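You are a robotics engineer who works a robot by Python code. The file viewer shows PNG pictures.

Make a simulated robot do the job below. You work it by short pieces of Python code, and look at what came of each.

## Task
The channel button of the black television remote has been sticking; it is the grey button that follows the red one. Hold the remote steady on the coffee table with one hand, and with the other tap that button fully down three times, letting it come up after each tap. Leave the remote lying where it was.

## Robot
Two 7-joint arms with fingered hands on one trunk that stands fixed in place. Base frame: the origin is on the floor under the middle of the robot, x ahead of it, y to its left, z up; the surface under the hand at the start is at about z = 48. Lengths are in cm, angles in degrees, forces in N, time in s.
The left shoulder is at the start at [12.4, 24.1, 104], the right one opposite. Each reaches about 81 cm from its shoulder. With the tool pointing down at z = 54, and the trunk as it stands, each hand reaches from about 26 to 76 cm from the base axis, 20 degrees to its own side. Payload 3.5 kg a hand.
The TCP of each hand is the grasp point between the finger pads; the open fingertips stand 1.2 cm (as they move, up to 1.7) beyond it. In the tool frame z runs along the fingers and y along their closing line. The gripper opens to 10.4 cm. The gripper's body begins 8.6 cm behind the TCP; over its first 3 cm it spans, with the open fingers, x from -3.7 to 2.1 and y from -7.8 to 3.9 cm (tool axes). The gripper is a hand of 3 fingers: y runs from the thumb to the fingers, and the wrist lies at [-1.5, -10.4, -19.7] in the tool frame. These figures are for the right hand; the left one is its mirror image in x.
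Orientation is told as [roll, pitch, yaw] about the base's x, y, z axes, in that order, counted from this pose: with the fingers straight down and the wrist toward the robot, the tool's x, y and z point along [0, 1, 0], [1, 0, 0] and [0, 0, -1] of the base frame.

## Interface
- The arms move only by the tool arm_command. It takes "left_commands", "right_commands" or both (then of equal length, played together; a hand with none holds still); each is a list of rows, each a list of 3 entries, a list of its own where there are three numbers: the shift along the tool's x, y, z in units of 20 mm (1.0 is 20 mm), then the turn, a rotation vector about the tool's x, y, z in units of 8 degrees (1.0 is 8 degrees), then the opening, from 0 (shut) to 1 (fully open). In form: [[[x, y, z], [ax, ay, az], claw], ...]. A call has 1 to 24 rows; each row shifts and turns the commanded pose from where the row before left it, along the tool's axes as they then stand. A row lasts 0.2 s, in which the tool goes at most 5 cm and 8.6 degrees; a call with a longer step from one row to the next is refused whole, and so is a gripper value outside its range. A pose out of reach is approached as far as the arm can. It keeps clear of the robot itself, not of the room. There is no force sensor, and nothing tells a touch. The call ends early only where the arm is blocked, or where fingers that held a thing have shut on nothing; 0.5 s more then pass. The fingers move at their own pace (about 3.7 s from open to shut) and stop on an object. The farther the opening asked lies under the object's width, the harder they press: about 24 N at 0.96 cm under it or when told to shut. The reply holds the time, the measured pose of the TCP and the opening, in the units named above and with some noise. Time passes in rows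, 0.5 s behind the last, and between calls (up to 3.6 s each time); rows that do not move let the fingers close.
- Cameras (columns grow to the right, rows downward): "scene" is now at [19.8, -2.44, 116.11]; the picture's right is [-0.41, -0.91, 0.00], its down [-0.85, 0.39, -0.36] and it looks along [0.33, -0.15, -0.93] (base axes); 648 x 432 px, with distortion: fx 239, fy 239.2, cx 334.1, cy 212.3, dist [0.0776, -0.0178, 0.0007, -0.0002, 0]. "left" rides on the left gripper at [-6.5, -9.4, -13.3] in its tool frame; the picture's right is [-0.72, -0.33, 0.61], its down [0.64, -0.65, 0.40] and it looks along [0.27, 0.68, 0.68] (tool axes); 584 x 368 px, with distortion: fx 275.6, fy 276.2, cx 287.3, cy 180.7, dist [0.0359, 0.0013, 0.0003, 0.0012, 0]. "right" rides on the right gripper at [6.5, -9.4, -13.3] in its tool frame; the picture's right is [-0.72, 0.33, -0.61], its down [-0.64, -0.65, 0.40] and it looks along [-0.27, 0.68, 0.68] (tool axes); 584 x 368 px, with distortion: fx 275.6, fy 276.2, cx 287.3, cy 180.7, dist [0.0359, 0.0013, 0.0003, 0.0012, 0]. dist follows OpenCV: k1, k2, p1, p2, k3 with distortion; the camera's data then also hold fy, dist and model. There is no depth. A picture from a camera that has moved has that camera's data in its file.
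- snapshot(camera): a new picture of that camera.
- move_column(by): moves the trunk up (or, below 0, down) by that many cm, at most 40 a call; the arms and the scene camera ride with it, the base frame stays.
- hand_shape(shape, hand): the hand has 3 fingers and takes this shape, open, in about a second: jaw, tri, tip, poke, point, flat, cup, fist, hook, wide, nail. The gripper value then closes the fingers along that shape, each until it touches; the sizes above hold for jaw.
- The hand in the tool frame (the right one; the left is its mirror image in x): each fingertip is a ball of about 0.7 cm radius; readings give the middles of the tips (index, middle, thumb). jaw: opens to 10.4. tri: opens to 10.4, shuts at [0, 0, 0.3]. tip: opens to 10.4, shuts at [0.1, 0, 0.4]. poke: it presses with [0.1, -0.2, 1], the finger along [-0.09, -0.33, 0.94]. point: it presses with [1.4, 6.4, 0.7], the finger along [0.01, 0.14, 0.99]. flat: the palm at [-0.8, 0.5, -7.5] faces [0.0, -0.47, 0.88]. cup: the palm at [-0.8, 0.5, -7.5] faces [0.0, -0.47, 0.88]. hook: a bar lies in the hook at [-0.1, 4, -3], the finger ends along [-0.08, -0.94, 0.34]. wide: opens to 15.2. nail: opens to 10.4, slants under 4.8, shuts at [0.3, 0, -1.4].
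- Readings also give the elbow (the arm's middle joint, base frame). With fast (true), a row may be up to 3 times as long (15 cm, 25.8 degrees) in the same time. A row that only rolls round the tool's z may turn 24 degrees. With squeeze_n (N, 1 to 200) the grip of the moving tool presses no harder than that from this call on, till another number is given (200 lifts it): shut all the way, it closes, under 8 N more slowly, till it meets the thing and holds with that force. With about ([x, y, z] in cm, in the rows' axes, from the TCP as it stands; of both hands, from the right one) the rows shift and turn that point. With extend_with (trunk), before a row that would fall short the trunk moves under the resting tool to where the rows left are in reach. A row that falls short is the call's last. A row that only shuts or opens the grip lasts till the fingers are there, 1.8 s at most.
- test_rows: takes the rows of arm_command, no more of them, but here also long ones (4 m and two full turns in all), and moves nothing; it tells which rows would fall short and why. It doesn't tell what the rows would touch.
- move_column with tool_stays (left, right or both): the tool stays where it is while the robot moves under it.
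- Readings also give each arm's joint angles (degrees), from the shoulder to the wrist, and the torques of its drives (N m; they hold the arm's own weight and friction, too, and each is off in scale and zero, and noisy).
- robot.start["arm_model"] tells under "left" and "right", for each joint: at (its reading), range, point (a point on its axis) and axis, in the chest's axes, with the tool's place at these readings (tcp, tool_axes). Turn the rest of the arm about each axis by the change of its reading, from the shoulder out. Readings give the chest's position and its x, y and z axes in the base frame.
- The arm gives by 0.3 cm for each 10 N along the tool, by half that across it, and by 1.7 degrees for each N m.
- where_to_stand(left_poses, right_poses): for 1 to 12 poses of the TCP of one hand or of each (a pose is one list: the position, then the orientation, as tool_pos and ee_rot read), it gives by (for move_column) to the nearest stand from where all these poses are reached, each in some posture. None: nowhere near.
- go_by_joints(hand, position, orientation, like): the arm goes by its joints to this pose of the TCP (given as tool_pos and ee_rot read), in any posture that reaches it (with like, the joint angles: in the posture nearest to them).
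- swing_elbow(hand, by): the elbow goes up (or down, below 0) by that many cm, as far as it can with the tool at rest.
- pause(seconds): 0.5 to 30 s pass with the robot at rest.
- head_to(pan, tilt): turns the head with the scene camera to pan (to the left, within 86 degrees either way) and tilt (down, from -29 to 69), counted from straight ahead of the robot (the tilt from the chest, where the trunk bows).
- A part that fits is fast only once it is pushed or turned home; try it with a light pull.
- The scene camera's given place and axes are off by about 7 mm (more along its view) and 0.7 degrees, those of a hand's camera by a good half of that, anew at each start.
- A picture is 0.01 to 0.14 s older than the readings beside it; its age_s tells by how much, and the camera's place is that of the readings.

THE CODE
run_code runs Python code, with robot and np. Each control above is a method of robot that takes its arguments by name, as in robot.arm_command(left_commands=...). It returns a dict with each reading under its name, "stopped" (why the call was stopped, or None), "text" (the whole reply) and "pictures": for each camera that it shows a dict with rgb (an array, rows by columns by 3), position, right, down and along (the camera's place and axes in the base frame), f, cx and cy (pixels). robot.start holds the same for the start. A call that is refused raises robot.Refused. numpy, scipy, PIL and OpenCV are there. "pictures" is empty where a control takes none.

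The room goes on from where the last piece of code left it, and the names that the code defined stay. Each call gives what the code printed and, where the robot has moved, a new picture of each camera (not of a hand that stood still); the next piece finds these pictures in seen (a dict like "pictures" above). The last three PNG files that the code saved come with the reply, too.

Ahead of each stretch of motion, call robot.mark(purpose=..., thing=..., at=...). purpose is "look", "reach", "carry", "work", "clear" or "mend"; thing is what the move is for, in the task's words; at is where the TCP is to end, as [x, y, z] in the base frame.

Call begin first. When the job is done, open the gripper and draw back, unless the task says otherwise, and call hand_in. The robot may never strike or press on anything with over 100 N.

Request:
begin()

```text
The code runs in /workdir/runs/start0.
time: 0.0
left_tool_pos: [56.16, 7.54, 70.96]
left_ee_rot: [-0.1, -0.1, 0.0]
left_gripper_width: 10.36
left_shape: jaw
left_fingertips: [[-0.6, 5.79, 0.33], [1.08, 6.0, 0.4], [0.0, -5.85, 0.19]]
left_joint angles: [87.2, 28.2, -92.7, 107.3, 32.7, -79.5, 86.3]
left_joint torques: [8.54, 0.08, 7.11, 2.73, -0.37, 0.09, 0.02]
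left_elbow: [38.45, 35.91, 94.73]
right_tool_pos: [48.5, -29.39, 68.05]
right_ee_rot: [-0.1, 0.0, 0.0]
right_gripper_width: 10.38
right_shape: jaw
right_fingertips: [[0.58, 5.86, 0.3], [-1.11, 5.81, 0.44], [0.01, -5.97, 0.15]]
right_joint angles: [26.2, 60.7, -32.2, 126.7, 26.2, -67.3, 52.3]
right_joint torques: [6.93, 5.8, 5.24, 4.04, -0.43, 0.47, 0.07]
right_elbow: [17.33, -49.67, 88.48]
trunk travel left (down, up): [-14.0, 61.4]
chest position: [10.4, 0.01, 104.59]
chest axes: [[0.9571, 0.0, -0.2899], [0.0, 1.0, 0.0], [0.2899, 0.0, 0.9571]]
head pan, tilt: [-24.4, 68.8]
at 0 s; pictures: scene, right, left
```

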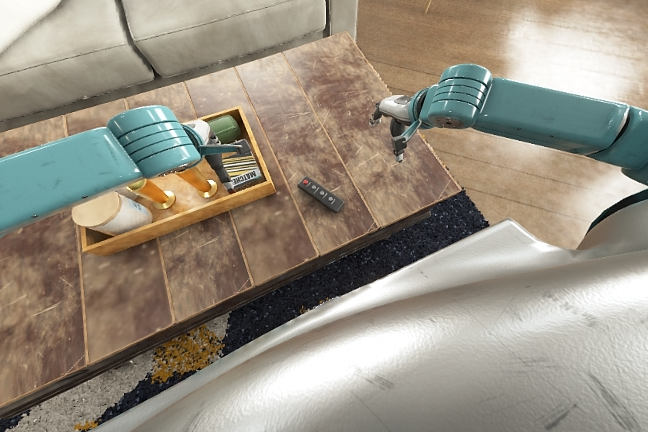

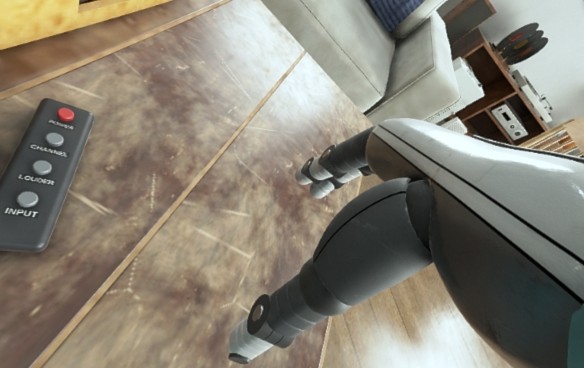

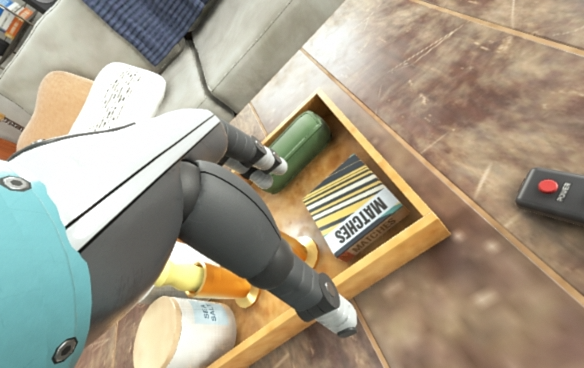

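```python
import numpy as np, cv2, json
from PIL import Image
S=robot.start
print(S.keys())
for k,v in S['pictures'].items():
    print(k,{a:(b if a!='rgb' else b.shape) for a,b in v.items()})
print(S['arm_model'])
def crop(p,box,name,s=6):
    im=Image.fromarray(p['rgb']).crop(box)
    im=im.resize((im.width*s,im.height*s),Image.BICUBIC); im.save(name)
crop(S['pictures']['scene'],(280,160,370,230),'a.png',11)
crop(S['pictures']['right'],(0,80,140,270),'b.png',5)
crop(S['pictures']['left'],(490,145,584,245),'c.png',8)
```

```text
dict_keys(['stopped', 'text', 'time', 'left_tool_pos', 'left_ee_rot', 'left_gripper_width', 'left_shape', 'left_fingertips', 'left_joint angles', 'left_joint torques', 'left_elbow', 'right_tool_pos', 'right_ee_rot', 'right_gripper_width', 'right_shape', 'right_fingertips', 'right_joint angles', 'right_joint torques', 'right_elbow', 'trunk travel left (down, up)', 'chest position', 'chest axes', 'head pan, tilt', 'pictures', 'arm_model'])
scene {'position': array([ 19.8 ,  -2.44, 116.11]), 'right': array([-0.4139, -0.9103,  0.    ]), 'down': array([-0.8485,  0.3857, -0.3624]), 'along': array([ 0.3299, -0.15  , -0.932 ]), 'f': 239.0, 'cx': 334.1, 'cy': 212.3, 'fy': 239.2, 'dist': array([ 0.0776, -0.0178,  0.0007, -0.0002,  0.    ]), 'model': 'radial', 'age_s': 0.095, 'rgb': (432, 648, 3)}
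right {'position': array([ 39.13, -22.86,  81.38]), 'right': array([ 0.3254, -0.7201,  0.6129]), 'down': array([-0.6531, -0.6398, -0.405 ]), 'along': array([ 0.6838, -0.2685, -0.6785]), 'f': 275.6, 'cx': 287.3, 'cy': 180.7, 'fy': 276.2, 'dist': array([0.0359, 0.0013, 0.0003, 0.0012, 0.    ]), 'model': 'radial', 'age_s': 0.086, 'rgb': (368, 584, 3)}
left {'position': array([46.93,  1.06, 84.14]), 'right': array([-0.3241, -0.7219, -0.6113]), 'down': array([-0.6548,  0.6377, -0.4058]), 'along': array([ 0.6828,  0.2688, -0.6793]), 'f': 275.6, 'cx': 287.3, 'cy': 180.7, 'fy': 276.2, 'dist': array([0.0359, 0.0013, 0.0003, 0.0012, 0.    ]), 'model': 'radial', 'age_s': 0.077, 'rgb': (368, 584, 3)}
{'left': {'at': [87.18, 28.16, -92.65, 107.31, 32.68, -79.54, 86.32], 'range': [[-66.0, 170.0], [-23.0, 147.0], [-147.0, 147.0], [2.0, 144.0], [-164.0, 164.0], [-115.0, 115.0], [-172.0, 172.0]], 'point': [[2.0, 17.35, 0.0], [2.0, 24.05, 0.0], [9.97, 28.32, -0.39], [29.9, 35.76, -1.51], [34.37, 27.56, -2.16], [37.88, 8.98, -3.17], [42.32, 8.98, -6.41]], 'axis': [[0.0, -1.0, 0.0], [0.0491, 0.0, 0.9988], [-0.8806, -0.4719, 0.0433], [-0.0709, 0.0408, -0.9967], [-0.1854, 0.9812, 0.0533], [-0.5888, -0.0675, -0.8054], [-0.8073, 0.0005, 0.5901]], 'slides': [False, False, False, False, False, False, False], 'tcp': [53.59, 7.45, -19.02], 'tool_axes': [[-0.0016, 1.0, -0.0029], [0.9572, 0.0023, 0.2896], [0.2896, -0.0023, -0.9572]]}, 'right': {'at': [26.2, 60.69, -32.16, 126.7, 26.17, -67.33, 52.29], 'range': [[-66.0, 170.0], [-23.0, 147.0], [-147.0, 147.0], [2.0, 144.0], [-164.0, 164.0], [-115.0, 115.0], [-172.0, 172.0]], 'point': [[2.0, -17.35, 0.0], [2.0, -24.05, 0.0], [3.96, -31.94, -3.97], [11.29, -49.6, -13.37], [19.18, -44.66, -12.42], [31.38, -30.84, -8.1], [35.82, -30.84, -11.34]], 'axis':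 [[0.0, -1.0, 0.0], [-0.8972, 0.0, -0.4416], [0.2162, -0.872, -0.4392], [0.1517, -0.4144, 0.8974], [0.6441, 0.7301, 0.2283], [0.4668, -0.6115, 0.6389], [0.8075, 0.0001, -0.5899]], 'slides': [False, False, False, False, False, False, False], 'tcp': [47.09, -29.33, -23.95], 'tool_axes': [[-0.0002, 1.0, -0.0001], [0.9571, 0.0002, 0.2899], [0.2899, -0.0001, -0.9571]]}}
at 0 s; pictures: a.png, b.png, c.png
```

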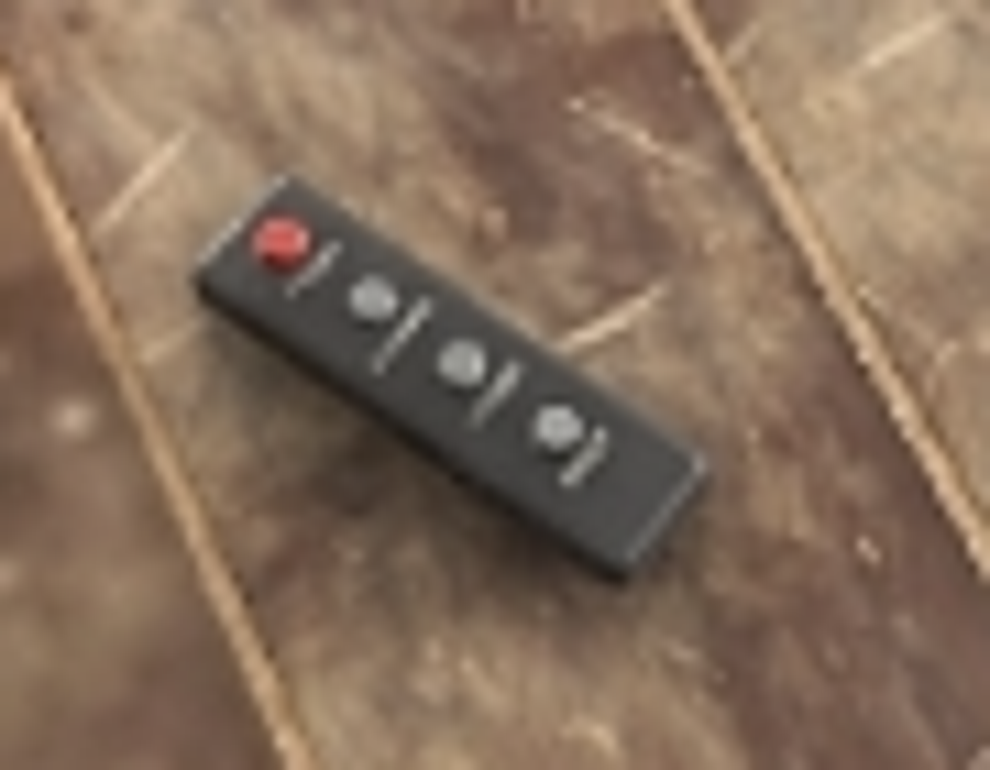

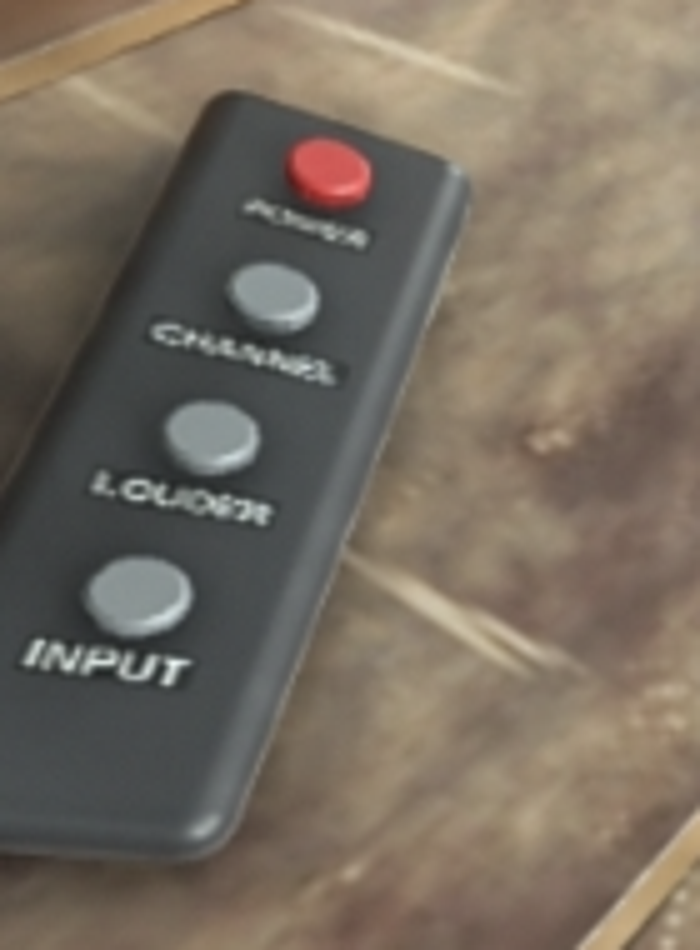

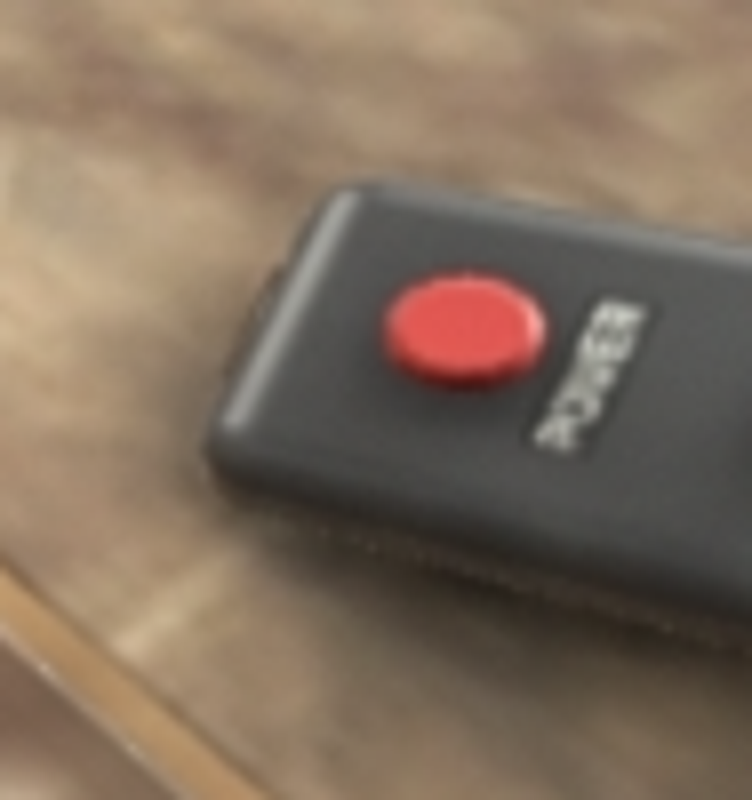

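```python
def K(p): return np.array([[p['f'],0,p['cx']],[0,p.get('fy',p['f']),p['cy']],[0,0,1.]])
def Rm(p): return np.array([p['right'],p['down'],p['along']]).T
def ray(p,uv):
    n=cv2.undistortPointsIter(np.array([[uv]],float),K(p),np.array(p['dist'],float),None,None,(3,100,1e-9))[0,0]
    d=Rm(p)@np.array([n[0],n[1],1]); return np.array(p['position'],float),d/np.linalg.norm(d)
def proj(p,X):
    X=np.atleast_2d(np.array(X,float)); c=(X-p['position'])@Rm(p)
    return cv2.projectPoints(c,np.zeros(3),np.zeros(3),K(p),np.array(p['dist'],float))[0][:,0]
def tri(obs):
    A=np.zeros((3,3));b=np.zeros(3);rs=[ray(p,uv) for p,uv in obs]
    for o,d in rs:
        M=np.eye(3)-np.outer(d,d);A+=M;b+=M@o
    X=np.linalg.solve(A,b)
    return X.round(2),[round(float(np.linalg.norm(np.cross(X-o,d))),2) for o,d in rs]
def onz(p,uv,z):
    o,d=ray(p,uv); return (o+d*(z-o[2])/d[2]).round(2)
P0=S['pictures'];sc,rc,lc=P0['scene'],P0['right'],P0['left']
fs=lambda u,v:(280+u/11-.5,160+v/11-.5)
fr=lambda u,v:(u/5-.5,80+v/5-.5)
fl=lambda u,v:(490+u/8-.5,145+v/8-.5)
bs=[fs(281,240),fs(373,297),fs(462,361),fs(557,426)]
br=[fr(330,169),fr(274,293),fr(212,433),fr(139,591)]
print('red',tri([(sc,bs[0]),(rc,br[0]),(lc,fl(465,324))]),tri([(rc,br[0]),(lc,fl(465,324))]),tri([(sc,bs[0]),(lc,fl(465,324))]))
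for a,b in zip(bs,br): print(tri([(sc,a),(rc,b)]))
for z in (48,49,50,51):
    print(z,[onz(sc,a,z) for a in bs],[onz(rc,a,z) for a in br],onz(lc,fl(465,324),z))
Image.fromarray(sc['rgb']).resize((1620,1080),Image.BICUBIC).save('a.png')
Image.fromarray(rc['rgb']).resize((1460,920),Image.BICUBIC).save('b.png')
Image.fromarray(lc['rgb']).resize((1460,920),Image.BICUBIC).save('c.png')
```

```text
red (array([57.01, -9.33, 49.29]), [0.24, 0.28, 0.52]) (array([57.04, -9.4 , 49.49]), [0.4, 0.4]) (array([57.46, -9.54, 48.58]), [0.36, 0.36])
(array([56.8 , -9.2 , 49.18]), [0.02, 0.02])
(array([ 53.76, -10.85,  49.56]), [0.09, 0.09])
(array([ 50.89, -12.37,  49.5 ]), [0.11, 0.11])
(array([ 47.89, -13.95,  49.71]), [0.1, 0.1])
48 [array([57.49, -9.32, 48.  ]), array([ 54.66, -11.05,  48.  ]), array([ 51.72, -12.58,  48.  ]), array([ 48.72, -14.23,  48.  ])] [array([57.43, -8.71, 48.  ]), array([ 54.38, -10.29,  48.  ]), array([ 51.33, -11.91,  48.  ]), array([ 48.27, -13.51,  48.  ])] [ 57.89 -10.01  48.  ]
49 [array([56.93, -9.22, 49.  ]), array([ 54.15, -10.92,  49.  ]), array([ 51.25, -12.43,  49.  ]), array([ 48.29, -14.05,  49.  ])] [array([56.88, -9.13, 49.  ]), array([ 53.92, -10.67,  49.  ]), array([ 50.96, -12.24,  49.  ]), array([ 47.99, -13.79,  49.  ])] [57.58 -9.71 49.  ]
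50 [array([56.38, -9.12, 50.  ]), array([ 53.64, -10.8 ,  50.  ]), array([ 50.78, -12.28,  50.  ]), array([ 47.87, -13.88,  50.  ])] [array([56.33, -9.55, 50.  ]), array([ 53.46, -11.05,  50.  ]), array([ 50.6 , -12.57,  50.  ]), array([ 47.72, -14.07,  50.  ])] [57.28 -9.4  50.  ]
51 [array([55.83, -9.02, 51.  ]), array([ 53.13, -10.67,  51.  ]), array([ 50.31, -12.13,  51.  ]), array([ 47.45, -13.71,  51.  ])] [array([55.78, -9.98, 51.  ]), array([ 53.01, -11.42,  51.  ]), array([ 50.23, -12.9 ,  51.  ]), array([ 47.45, -14.35,  51.  ])] [56.98 -9.1  51.  ]
at 0 s; pictures: a.png, b.png, c.png
```

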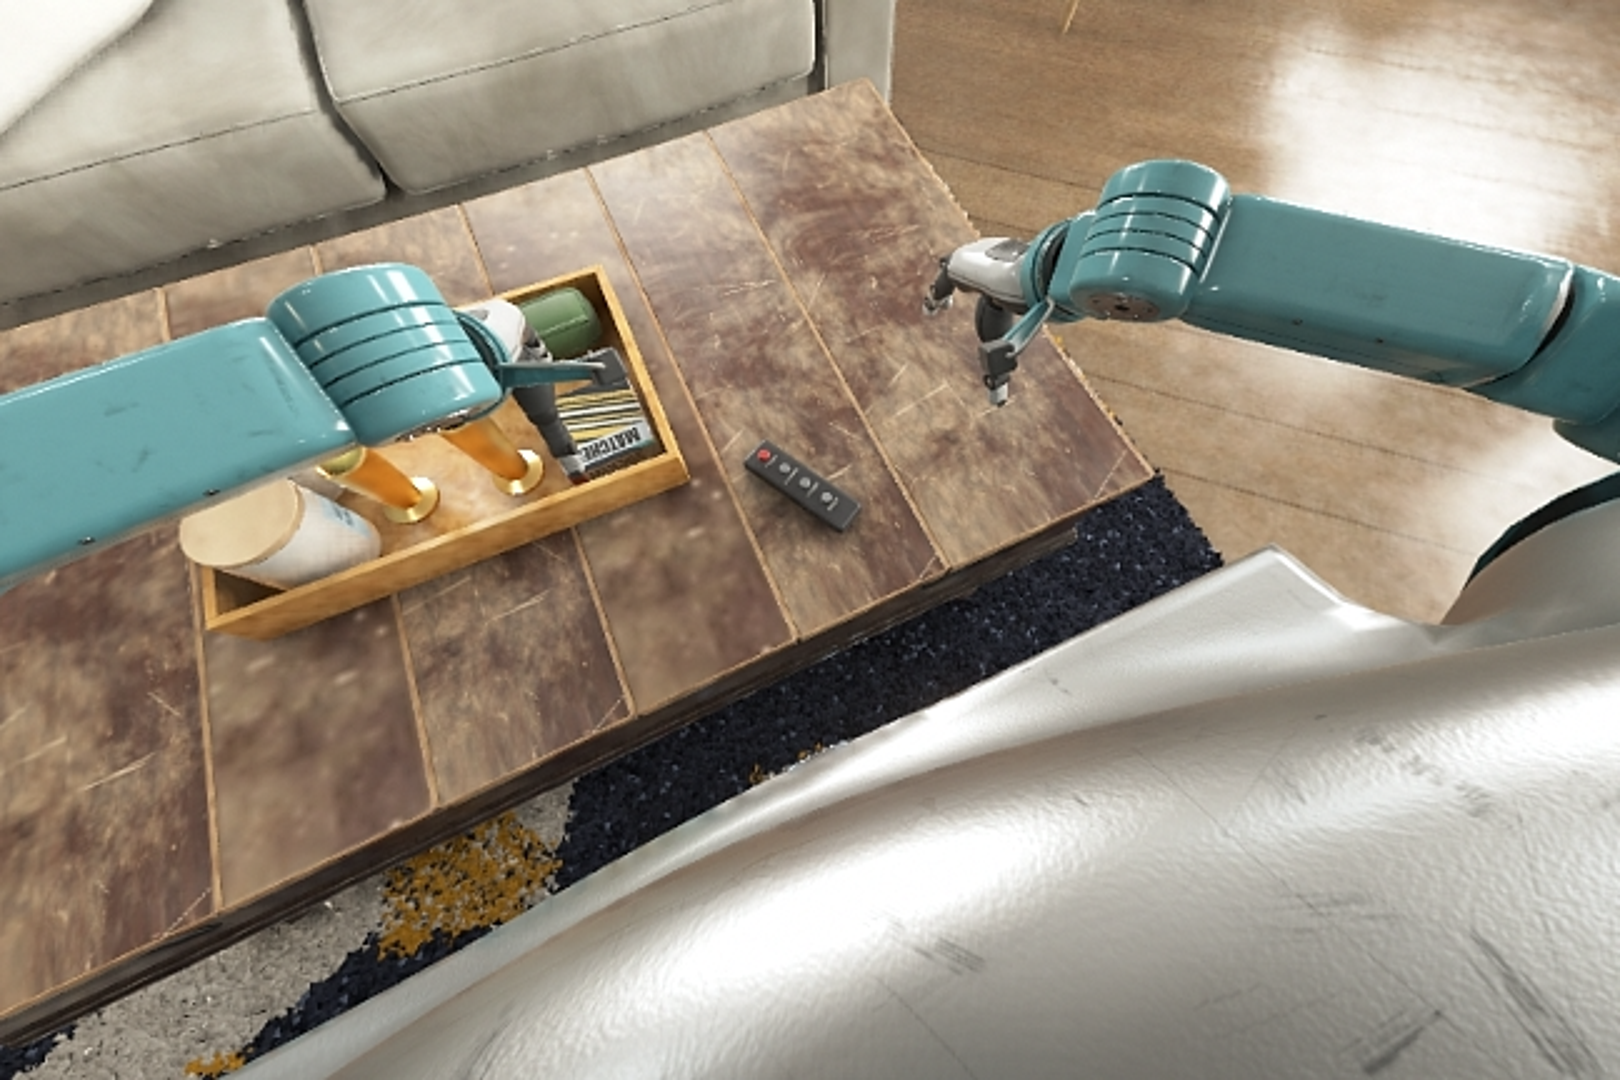

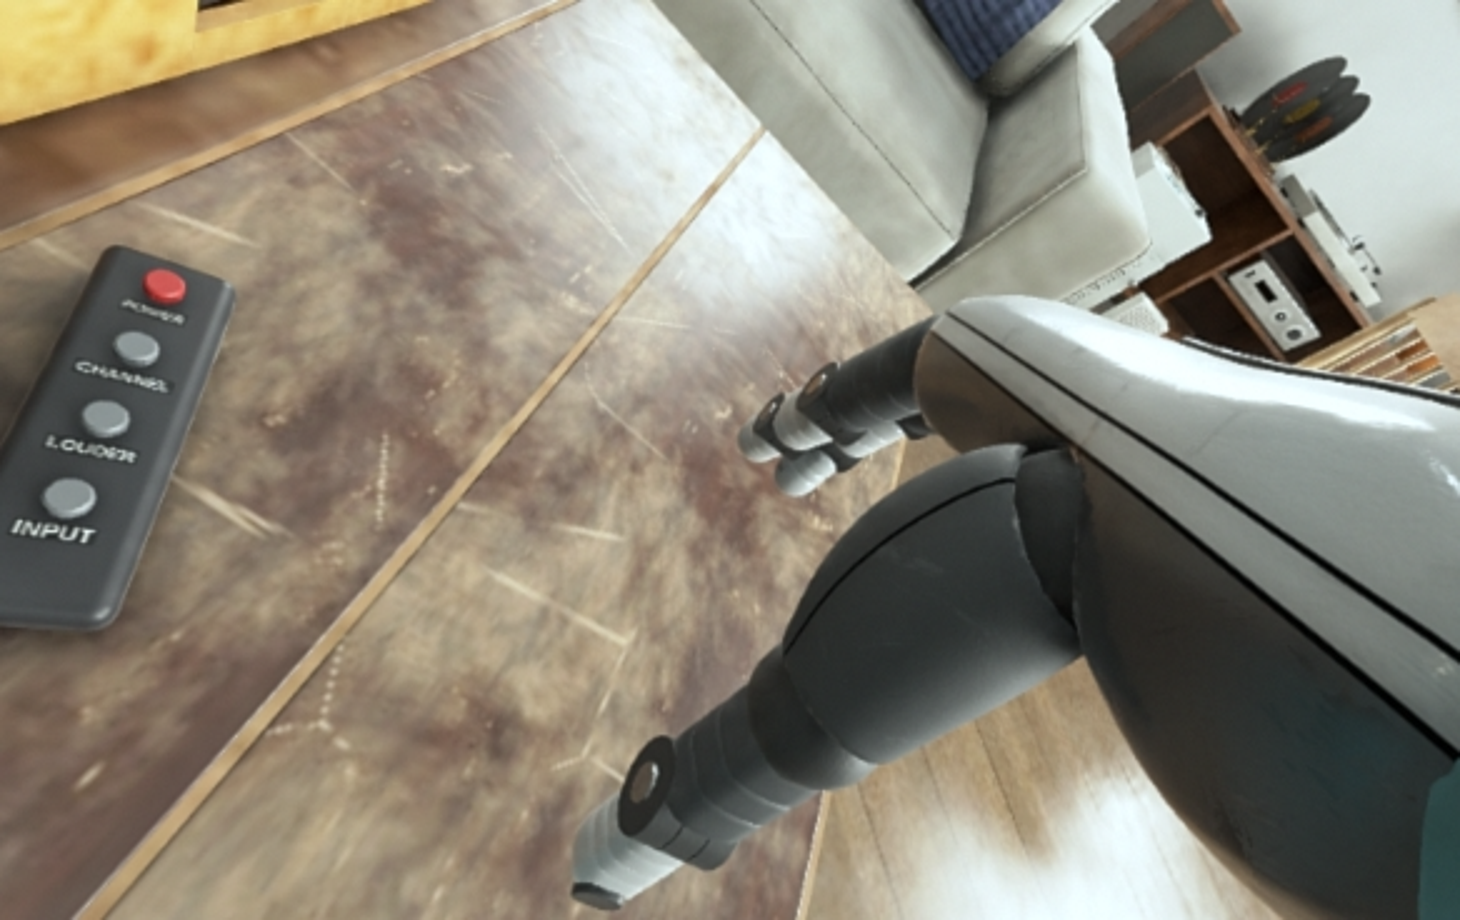

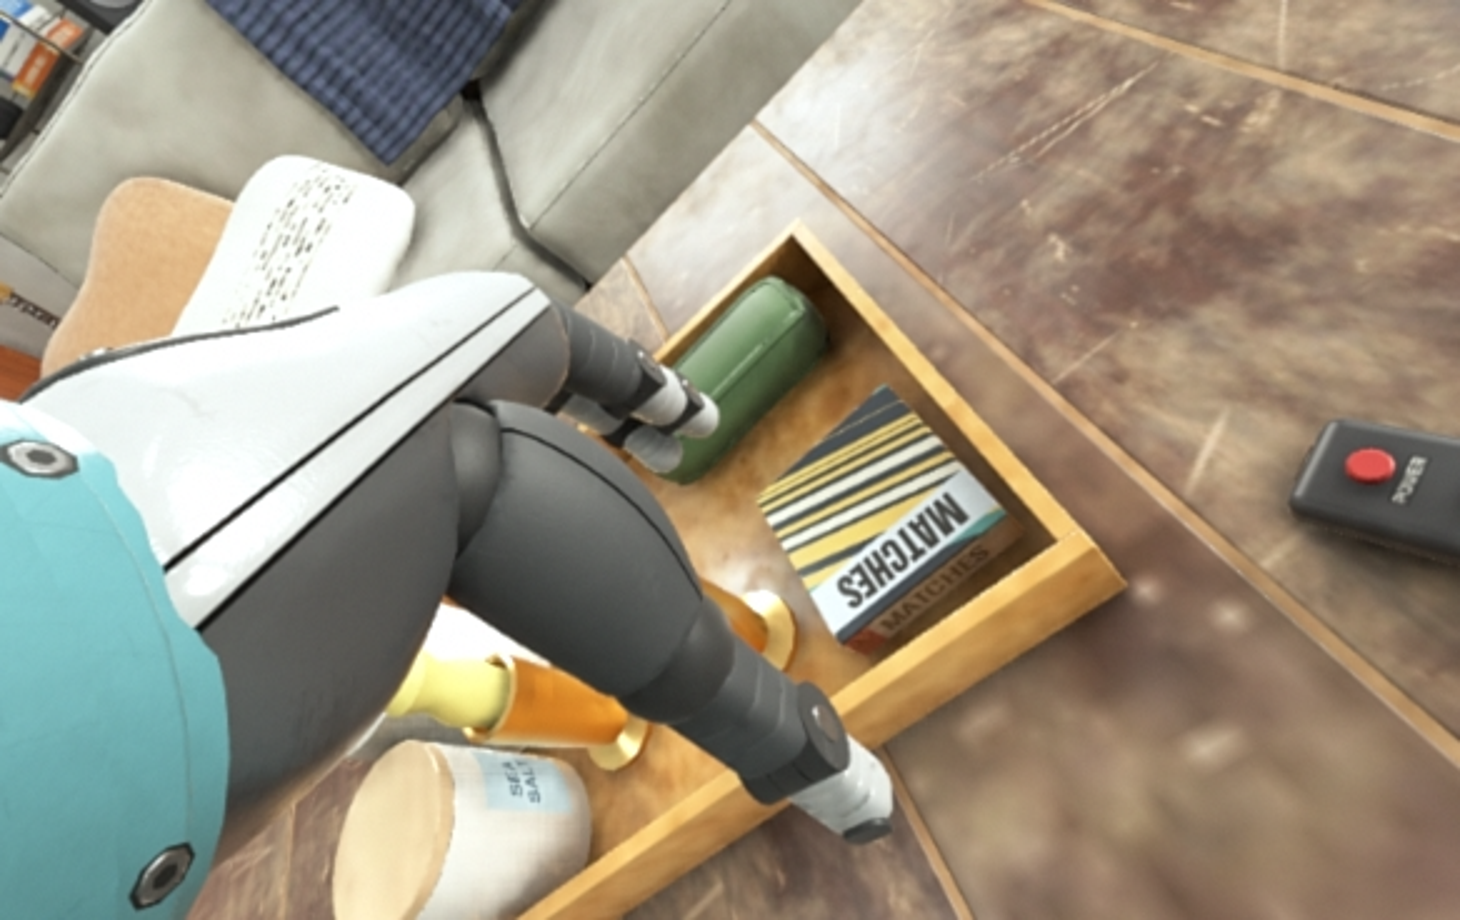

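```python
def ortho(p,z,x0=35,x1=85,y0=-40,y1=10,s=15):
    xs=np.linspace(x1,x0,int((x1-x0)*s)+1); ys=np.linspace(y1,y0,int((y1-y0)*s)+1)
    Y,X=np.meshgrid(ys,xs); P=np.stack([X.ravel(),Y.ravel(),np.full(X.size,z)],1)
    c=(P-p['position'])@Rm(p); x=c[:,0]/c[:,2]; y=c[:,1]/c[:,2]; r2=x*x+y*y
    k1,k2,p1,p2,k3=p['dist']; g=1+k1*r2+k2*r2*r2
    u=p['f']*(x*g+2*p1*x*y+p2*(r2+2*x*x))+p['cx']; v=p['fy']*(y*g+p1*(r2+2*y*y)+2*p2*x*y)+p['cy']
    u[(c[:,2]<=0)|(r2>3)]=-10
    return cv2.remap(p['rgb'],u.reshape(X.shape).astype('f'),v.reshape(X.shape).astype('f'),cv2.INTER_CUBIC)
O={k:ortho(P0[k],47.7,s=12) for k in P0}
Image.fromarray(np.hstack([O['scene'],O['right'],O['left']])).save('a.png')
g=lambda u,v:(u/2.5-.5,v/2.5-.5)
print('tray corner top',tri([(sc,g(680,456)),(lc,g(1083,533))]),'bottom',tri([(sc,g(690,481)),(lc,g(1127,586))]))
print('tray far corner top',tri([(sc,g(602,266)),(lc,g(798,220))]))
print('candle base',onz(sc,g(518,472),49),onz(sc,g(410,500),49))
for z in (49.2,):
    print([onz(sc,fs(*a),z) for a in [(290,170),(190,268),(622,572),(712,465)]])
    print([onz(rc,fr(*a),z) for a in [(470,160),(220,85),(215,855)]])
for yaw in (118,100,90,-62):
    try: print(yaw,robot.where_to_stand(right_poses=[[46,-15,49.6,0,0,yaw]])['text'])
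    except Exception as e: print(yaw,e)
for yaw in (-62,-40,-20):
    try: print(yaw,robot.where_to_stand(left_poses=[[53.8,-10.9,50,0,0,yaw]])['text'])
    except Exception as e: print(yaw,e)
```

```text
tray corner top (array([62.21,  0.19, 47.41]), [0.37, 0.37]) bottom (array([60.1 ,  0.33, 44.14]), [0.39, 0.39])
tray far corner top (array([84.81, -0.1 , 57.38]), [0.03, 0.03])
candle base [66.94 19.08 49.  ] [68.31 31.27 49.  ]
[array([ 58.83, -10.3 ,  49.2 ]), array([57.05, -6.5 , 49.2 ]), array([ 43.48, -13.85,  49.2 ]), array([ 45.34, -17.45,  49.2 ])]
[array([ 59.02, -10.44,  49.2 ]), array([56.83, -6.82, 49.2 ]), array([ 45.08, -18.01,  49.2 ])]
118 by: -10.0
100 by: -10.0
90 by: -10.0
-62 by: -10.0
-62 by: -10.0
-40 by: -10.0
-20 by: -10.0
at 0 s; pictures: scene, a.png
```

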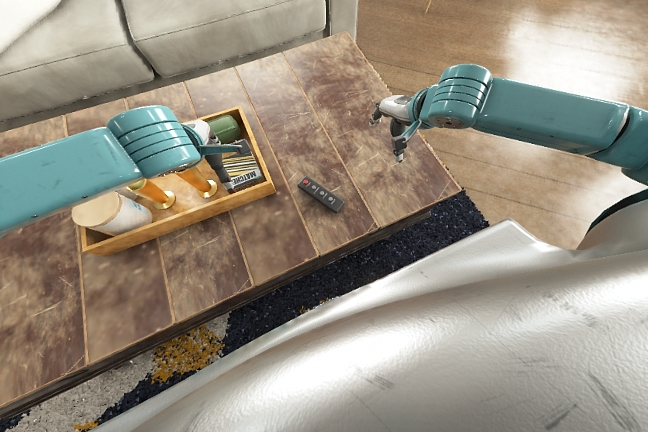

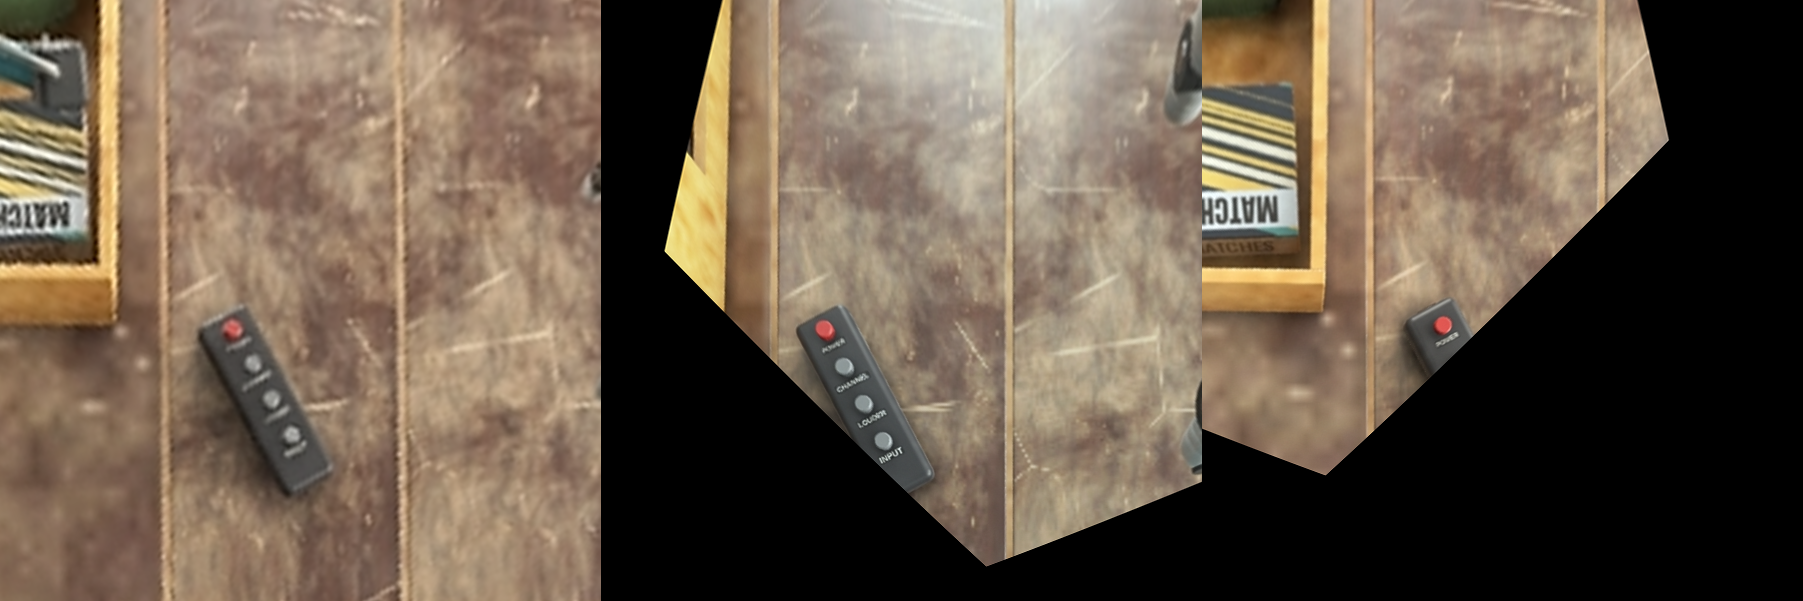

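```python
from scipy.spatial.transform import Rotation as Ro, Slerp
from scipy.optimize import least_squares
R0=np.array([[0,1,0],[1,0,0],[0,0,-1.]]).T
def Rt(rpy): return Ro.from_euler('xyz',rpy,degrees=True).as_matrix()@R0
def rpy(R): return Ro.from_matrix(R@R0.T).as_euler('xyz',degrees=True)
def match(pa,pb,z=47.7,box=(38,90,-42,0),s=10,h=22,sr=14,step=25,thr=.7,excl=None):
    A=cv2.cvtColor(ortho(pa,z,*box,s=s),cv2.COLOR_RGB2GRAY).astype('f');B=cv2.cvtColor(ortho(pb,z,*box,s=s),cv2.COLOR_RGB2GRAY).astype('f')
    f=lambda I:cv2.GaussianBlur(I,(0,0),1.3)-cv2.GaussianBlur(I,(0,0),7)
    a,b=f(A),f(B);out=[]
    for i in range(h+sr,A.shape[0]-h-sr-1,step):
        for j in range(h+sr,A.shape[1]-h-sr-1,step):
            X=np.array([box[1]-i/s,box[3]-j/s,z])
            d=X[:2]-[51.2,-12.2]
            if abs(d@[.883,.469])<12 and abs(d@[-.469,.883])<6: continue
            if A[i-h:i+h+1,j-h:j+h+1].min()<3 or B[i-h-sr:i+h+sr+1,j-h-sr:j+h+sr+1].min()<3: continue
            r=cv2.matchTemplate(b[i-h-sr:i+h+sr+1,j-h-sr:j+h+sr+1],a[i-h:i+h+1,j-h:j+h+1],cv2.TM_CCOEFF_NORMED)
            m,n=np.unravel_index(r.argmax(),r.shape)
            if r.max()<thr or min(m,n)==0 or max(m,n)==2*sr: continue
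            cm=r[m-1,n]-2*r[m,n]+r[m+1,n];cn=r[m,n-1]-2*r[m,n]+r[m,n+1]
            if max(cm,cn)>-0.012: continue
            dm=.5*(r[m-1,n]-r[m+1,n])/cm;dn=.5*(r[m,n-1]-r[m,n+1])/cn
            Y=X-np.array([m+dm-sr,n+dn-sr,0])/s
            out.append((proj(pa,X)[0],proj(pb,Y)[0]))
    return out
M={(a,b):match(P0[a],P0[b]) for a,b in [('scene','right'),('scene','left'),('right','left')]}
print({k:len(v) for k,v in M.items()})
def adj(p,e):
    q=dict(p);R=Rm(p);q['position']=p['position']+R@e[:3];R=R@Ro.from_rotvec(np.radians(e[3:6])).as_matrix()
    q['right'],q['down'],q['along']=R.T;return q
def onzv(p,uv,z):
    n=cv2.undistortPointsIter(np.array(uv,float).reshape(-1,1,2),K(p),np.array(p['dist'],float),None,None,(3,30,1e-9))[:,0]
    d=np.c_[n,np.ones(len(n))]@Rm(p).T;return p['position']+d*((z-p['position'][2])/d[:,2])[:,None]
sig=np.r_[[.4,.4,.7],[.4]*3,[.25,.25,.4],[.25]*3,[.25,.25,.4],[.25]*3]
def res(x):
    C={k:adj(P0[k],x[6*i:6*i+6]) for i,k in enumerate(['scene','right','left'])}
    r=[x[:18]/sig]
    for (a,b),m in M.items():
        if not m: continue
        m=np.array(m);r.append((onzv(C[a],m[:,0],x[18])-onzv(C[b],m[:,1],x[18]))[:,:2].ravel()/.08)
    B=np.array([x[19:22]+(1-i)*x[23]*np.array([np.cos(x[22]),np.sin(x[22]),0]) for i in range(4)])
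    r+=[(proj(C['scene'],B)-bs).ravel()/.3,(proj(C['right'],B)-br).ravel()/.4,(proj(C['left'],B[0])-fl(465,324)).ravel()/.4,[(x[18]-48)/.5]]
    return np.concatenate(r)
sol=least_squares(res,np.r_[np.zeros(18),47.7,53.8,-10.9,49.5,.49,3.35],loss='soft_l1')
print(sol.x.round(2));print(np.sqrt(np.diag(np.linalg.inv(sol.jac.T@sol.jac))).round(2), np.std(sol.fun))
def row(p0,Ra,p1,Rb,g):
    return [(Ra.T@(np.array(p1)-p0)/2).tolist(),(np.degrees(Ro.from_matrix(Ra.T@Rb).as_rotvec())/8).tolist(),float(g)]
for z in (59.5,49.5):
  print(robot.test_rows(right_commands=[row(np.array(S['right_tool_pos']),Rt(S['right_ee_rot']),[46,-15,z],Rt([0,0,118]),.7)])['text'])
  print(robot.test_rows(left_commands=[row(np.array(S['left_tool_pos']),Rt(S['left_ee_rot']),[53.8,-10.9,z+1],Rt([0,0,-62]),.7)])['text'])
```

```text
{('scene', 'right'): 152, ('scene', 'left'): 64, ('right', 'left'): 51}
[ 5.100e-01 -6.000e-02  7.800e-01  2.500e-01 -2.300e-01  6.000e-01
 -4.000e-02 -1.600e-01  2.300e-01  2.700e-01  1.000e-02  1.000e-02
 -5.000e-02  6.000e-02 -8.100e-01 -1.600e-01  4.300e-01  2.000e-01
  4.789e+01  5.354e+01 -1.112e+01  5.054e+01  4.900e-01  3.200e+00]
[0.29 0.24 0.5  0.17 0.18 0.2  0.21 0.24 0.32 0.18 0.15 0.16 0.23 0.19
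 0.35 0.18 0.23 0.2  0.44 0.34 0.21 0.42 0.01 0.04] 0.372424646654072
every row is in reach
right fingertips at the last pose, as now bent (base frame): [[42.8, -10.1, 59.2], [44.3, -9.2, 59.1], [48.8, -20.1, 59.3]]
every row is in reach
left fingertips at the last pose, as now bent (base frame): [[56.1, -16.4, 60.1], [57.6, -15.7, 60.0], [51.1, -5.8, 60.2]]
every row is in reach
right fingertips at the last pose, as now bent (base frame): [[42.8, -10.1, 49.2], [44.3, -9.2, 49.1], [48.8, -20.1, 49.3]]
every row is in reach
left fingertips at the last pose, as now bent (base frame): [[56.1, -16.4, 50.1], [57.6, -15.7, 50.0], [51.1, -5.8, 50.2]]
at 0 s; pictures: scene
```

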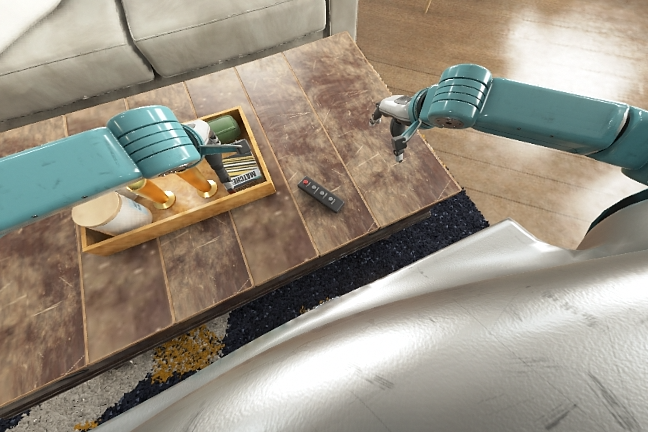

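```python
np.set_printoptions(suppress=True,linewidth=160)
def prof(n,ramp=3):
    v=np.array([min(1,(i+1)/ramp,(n-i)/ramp) for i in range(n)]);return np.cumsum(v)/v.sum()
def path(p0,Ra,p1,Rb,g0,g1,n,ramp=3):
    p0=np.array(p0,float);p1=np.array(p1,float);sl=Slerp([0,1],Ro.from_matrix([Ra,Rb]));rows=[];p,R=p0,Ra
    for t in prof(n,ramp):
        t=min(t,1.);q=p0+(p1-p0)*t;Q=sl(t).as_matrix();rows.append(row(p,R,q,Q,g0+(g1-g0)*t));p,R=q,Q
    return rows
LOG=[]
cmd={h:[np.array(S[h+'_tool_pos']),Rt(S[h+'_ee_rot'])] for h in('left','right')}
robot.mark(purpose='reach',thing='channel button',at=[53.6,-11.1,52])
r=robot.hand_shape(shape='poke',hand='left');print(r['text']);LOG.append(r)
tgt=[np.array([45.95,-15.15,56.]),Rt([0,0,118])]
rows=path(*cmd['right'],*tgt,1,.72,17)
t=robot.test_rows(right_commands=rows)['text'];print(t)
if t.startswith('every'):
    robot.mark(purpose='reach',thing='black television remote',at=[45.95,-15.15,50])
    r=robot.arm_command(right_commands=rows);cmd['right']=tgt;print(r['text']);LOG.append(r)
```

```text
time: 1.6
left_tool_pos: [56.16, 7.54, 70.96]
left_ee_rot: [-0.1, -0.1, 0.0]
left_gripper_width: 0.0
left_shape: poke
left_fingertips: [[-0.14, 0.71, 0.58], [0.97, -0.3, -4.32], [-1.06, 0.13, -3.84]]
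left_joint angles: [87.2, 28.2, -92.7, 107.3, 32.7, -79.5, 86.3]
left_joint torques: [8.67, 0.45, 6.91, 3.0, -0.22, -0.01, -0.03]
left_elbow: [38.45, 35.91, 94.73]
right_tool_pos: [48.5, -29.38, 68.06]
right_ee_rot: [-0.1, 0.0, 0.0]
right_gripper_width: 10.38
right_shape: jaw
right_fingertips: [[0.58, 5.86, 0.3], [-1.11, 5.81, 0.44], [0.01, -5.97, 0.15]]
right_joint angles: [26.2, 60.7, -32.2, 126.7, 26.2, -67.3, 52.3]
right_joint torques: [6.93, 5.77, 5.21, 3.99, -0.43, 0.44, 0.08]
right_elbow: [17.33, -49.67, 88.48]
trunk travel left (down, up): [-14.0, 61.4]
chest position: [10.4, 0.01, 104.59]
chest axes: [[0.9571, 0.0, -0.2899], [0.0, 1.0, 0.0], [0.2899, 0.0, 0.9571]]
head pan, tilt: [-24.4, 68.8]
every row is in reach
right fingertips at the last pose, as now bent (base frame): [[42.8, -10.2, 55.7], [44.2, -9.4, 55.6], [48.8, -20.3, 55.8]]
time: 5.5
left_tool_pos: [56.16, 7.54, 70.96]
left_ee_rot: [-0.1, -0.1, 0.0]
left_gripper_width: 0.0
left_shape: poke
left_fingertips: [[-0.2, 0.0, 0.25], [0.9, -0.36, -4.73], [-0.6, -0.45, -4.05]]
left_joint angles: [87.2, 28.1, -92.6, 107.3, 32.7, -79.6, 86.3]
left_joint torques: [8.31, 0.4, 7.36, 2.6, -0.35, 0.15, 0.03]
left_elbow: [38.64, 35.81, 94.61]
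right_tool_pos: [46.2, -15.04, 55.98]
right_ee_rot: [0.1, 0.0, 118.1]
right_gripper_width: 7.7
right_shape: jaw
right_fingertips: [[0.68, 4.42, 0.42], [-1.1, 4.46, 0.43], [-0.01, -4.43, 0.27]]
right_joint angles: [56.0, 33.0, -63.4, 77.0, 89.1, -72.7, -90.1]
right_joint torques: [12.36, 1.68, 4.37, 4.05, 0.18, -0.07, 0.11]
right_elbow: [30.31, -38.43, 84.36]
right joints allow a turn about the tool's z of: [180.0, -120.0]
trunk travel left (down, up): [-14.0, 61.4]
chest position: [10.4, 0.02, 104.59]
chest axes: [[0.9571, 0.0, -0.2899], [0.0, 1.0, -0.0001], [0.2899, 0.0001, 0.9571]]
head pan, tilt: [-24.4, 68.8]
at 5 s; pictures: scene, right, left
```

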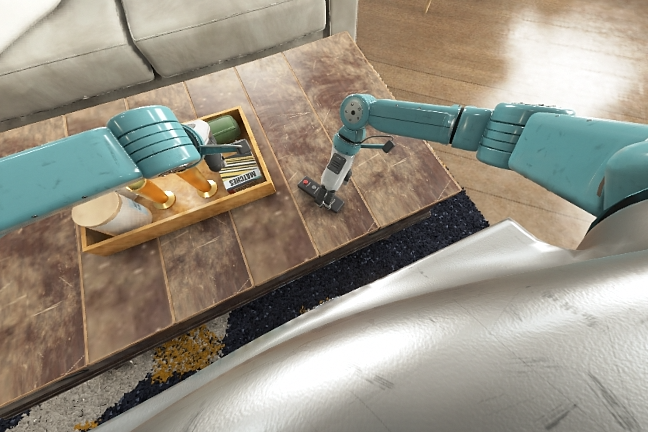

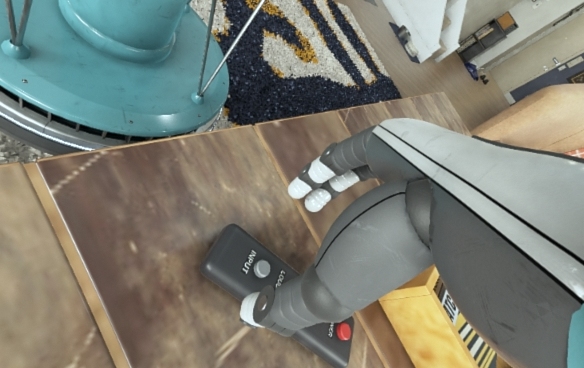

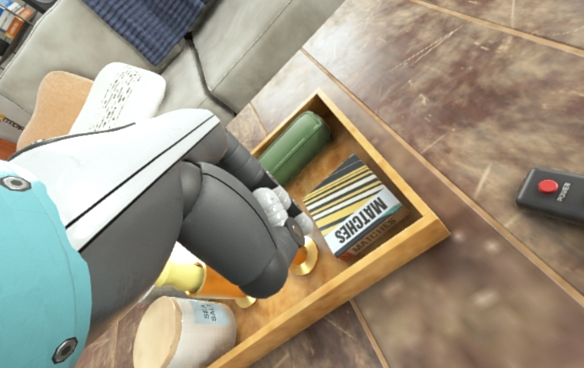

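```python
r=robot.snapshot(camera='right');print(r['text']);R1=r['pictures']['right']
print({a:b for a,b in R1.items() if a!='rgb'});print({a:b for a,b in seen['right'].items() if a!='rgb'})
P1=dict(seen)
crop(R1,(190,210,370,368),'a.png',7)
crop(P1['scene'],(280,130,380,230),'b.png',9)
crop(P1['left'],(220,150,340,270),'c.png',8)
```

```text
taken
{'position': array([ 44.76, -26.35,  69.2 ]), 'right': array([0.4787, 0.6289, 0.6126]), 'down': array([ 0.8738, -0.2729, -0.4026]), 'along': array([-0.086 ,  0.728 , -0.6801]), 'f': 275.6, 'cx': 287.3, 'cy': 180.7, 'fy': 276.2, 'dist': array([0.0359, 0.0013, 0.0003, 0.0012, 0.    ]), 'model': 'radial', 'age_s': 0.087}
{'position': array([ 44.76, -26.35,  69.2 ]), 'right': array([0.4787, 0.6289, 0.6126]), 'down': array([ 0.8738, -0.2729, -0.4026]), 'along': array([-0.086 ,  0.728 , -0.6801]), 'f': 275.6, 'cx': 287.3, 'cy': 180.7, 'fy': 276.2, 'dist': array([0.0359, 0.0013, 0.0003, 0.0012, 0.    ]), 'model': 'radial', 'age_s': 0.087}
at 5 s; pictures: a.png, b.png, c.png
```

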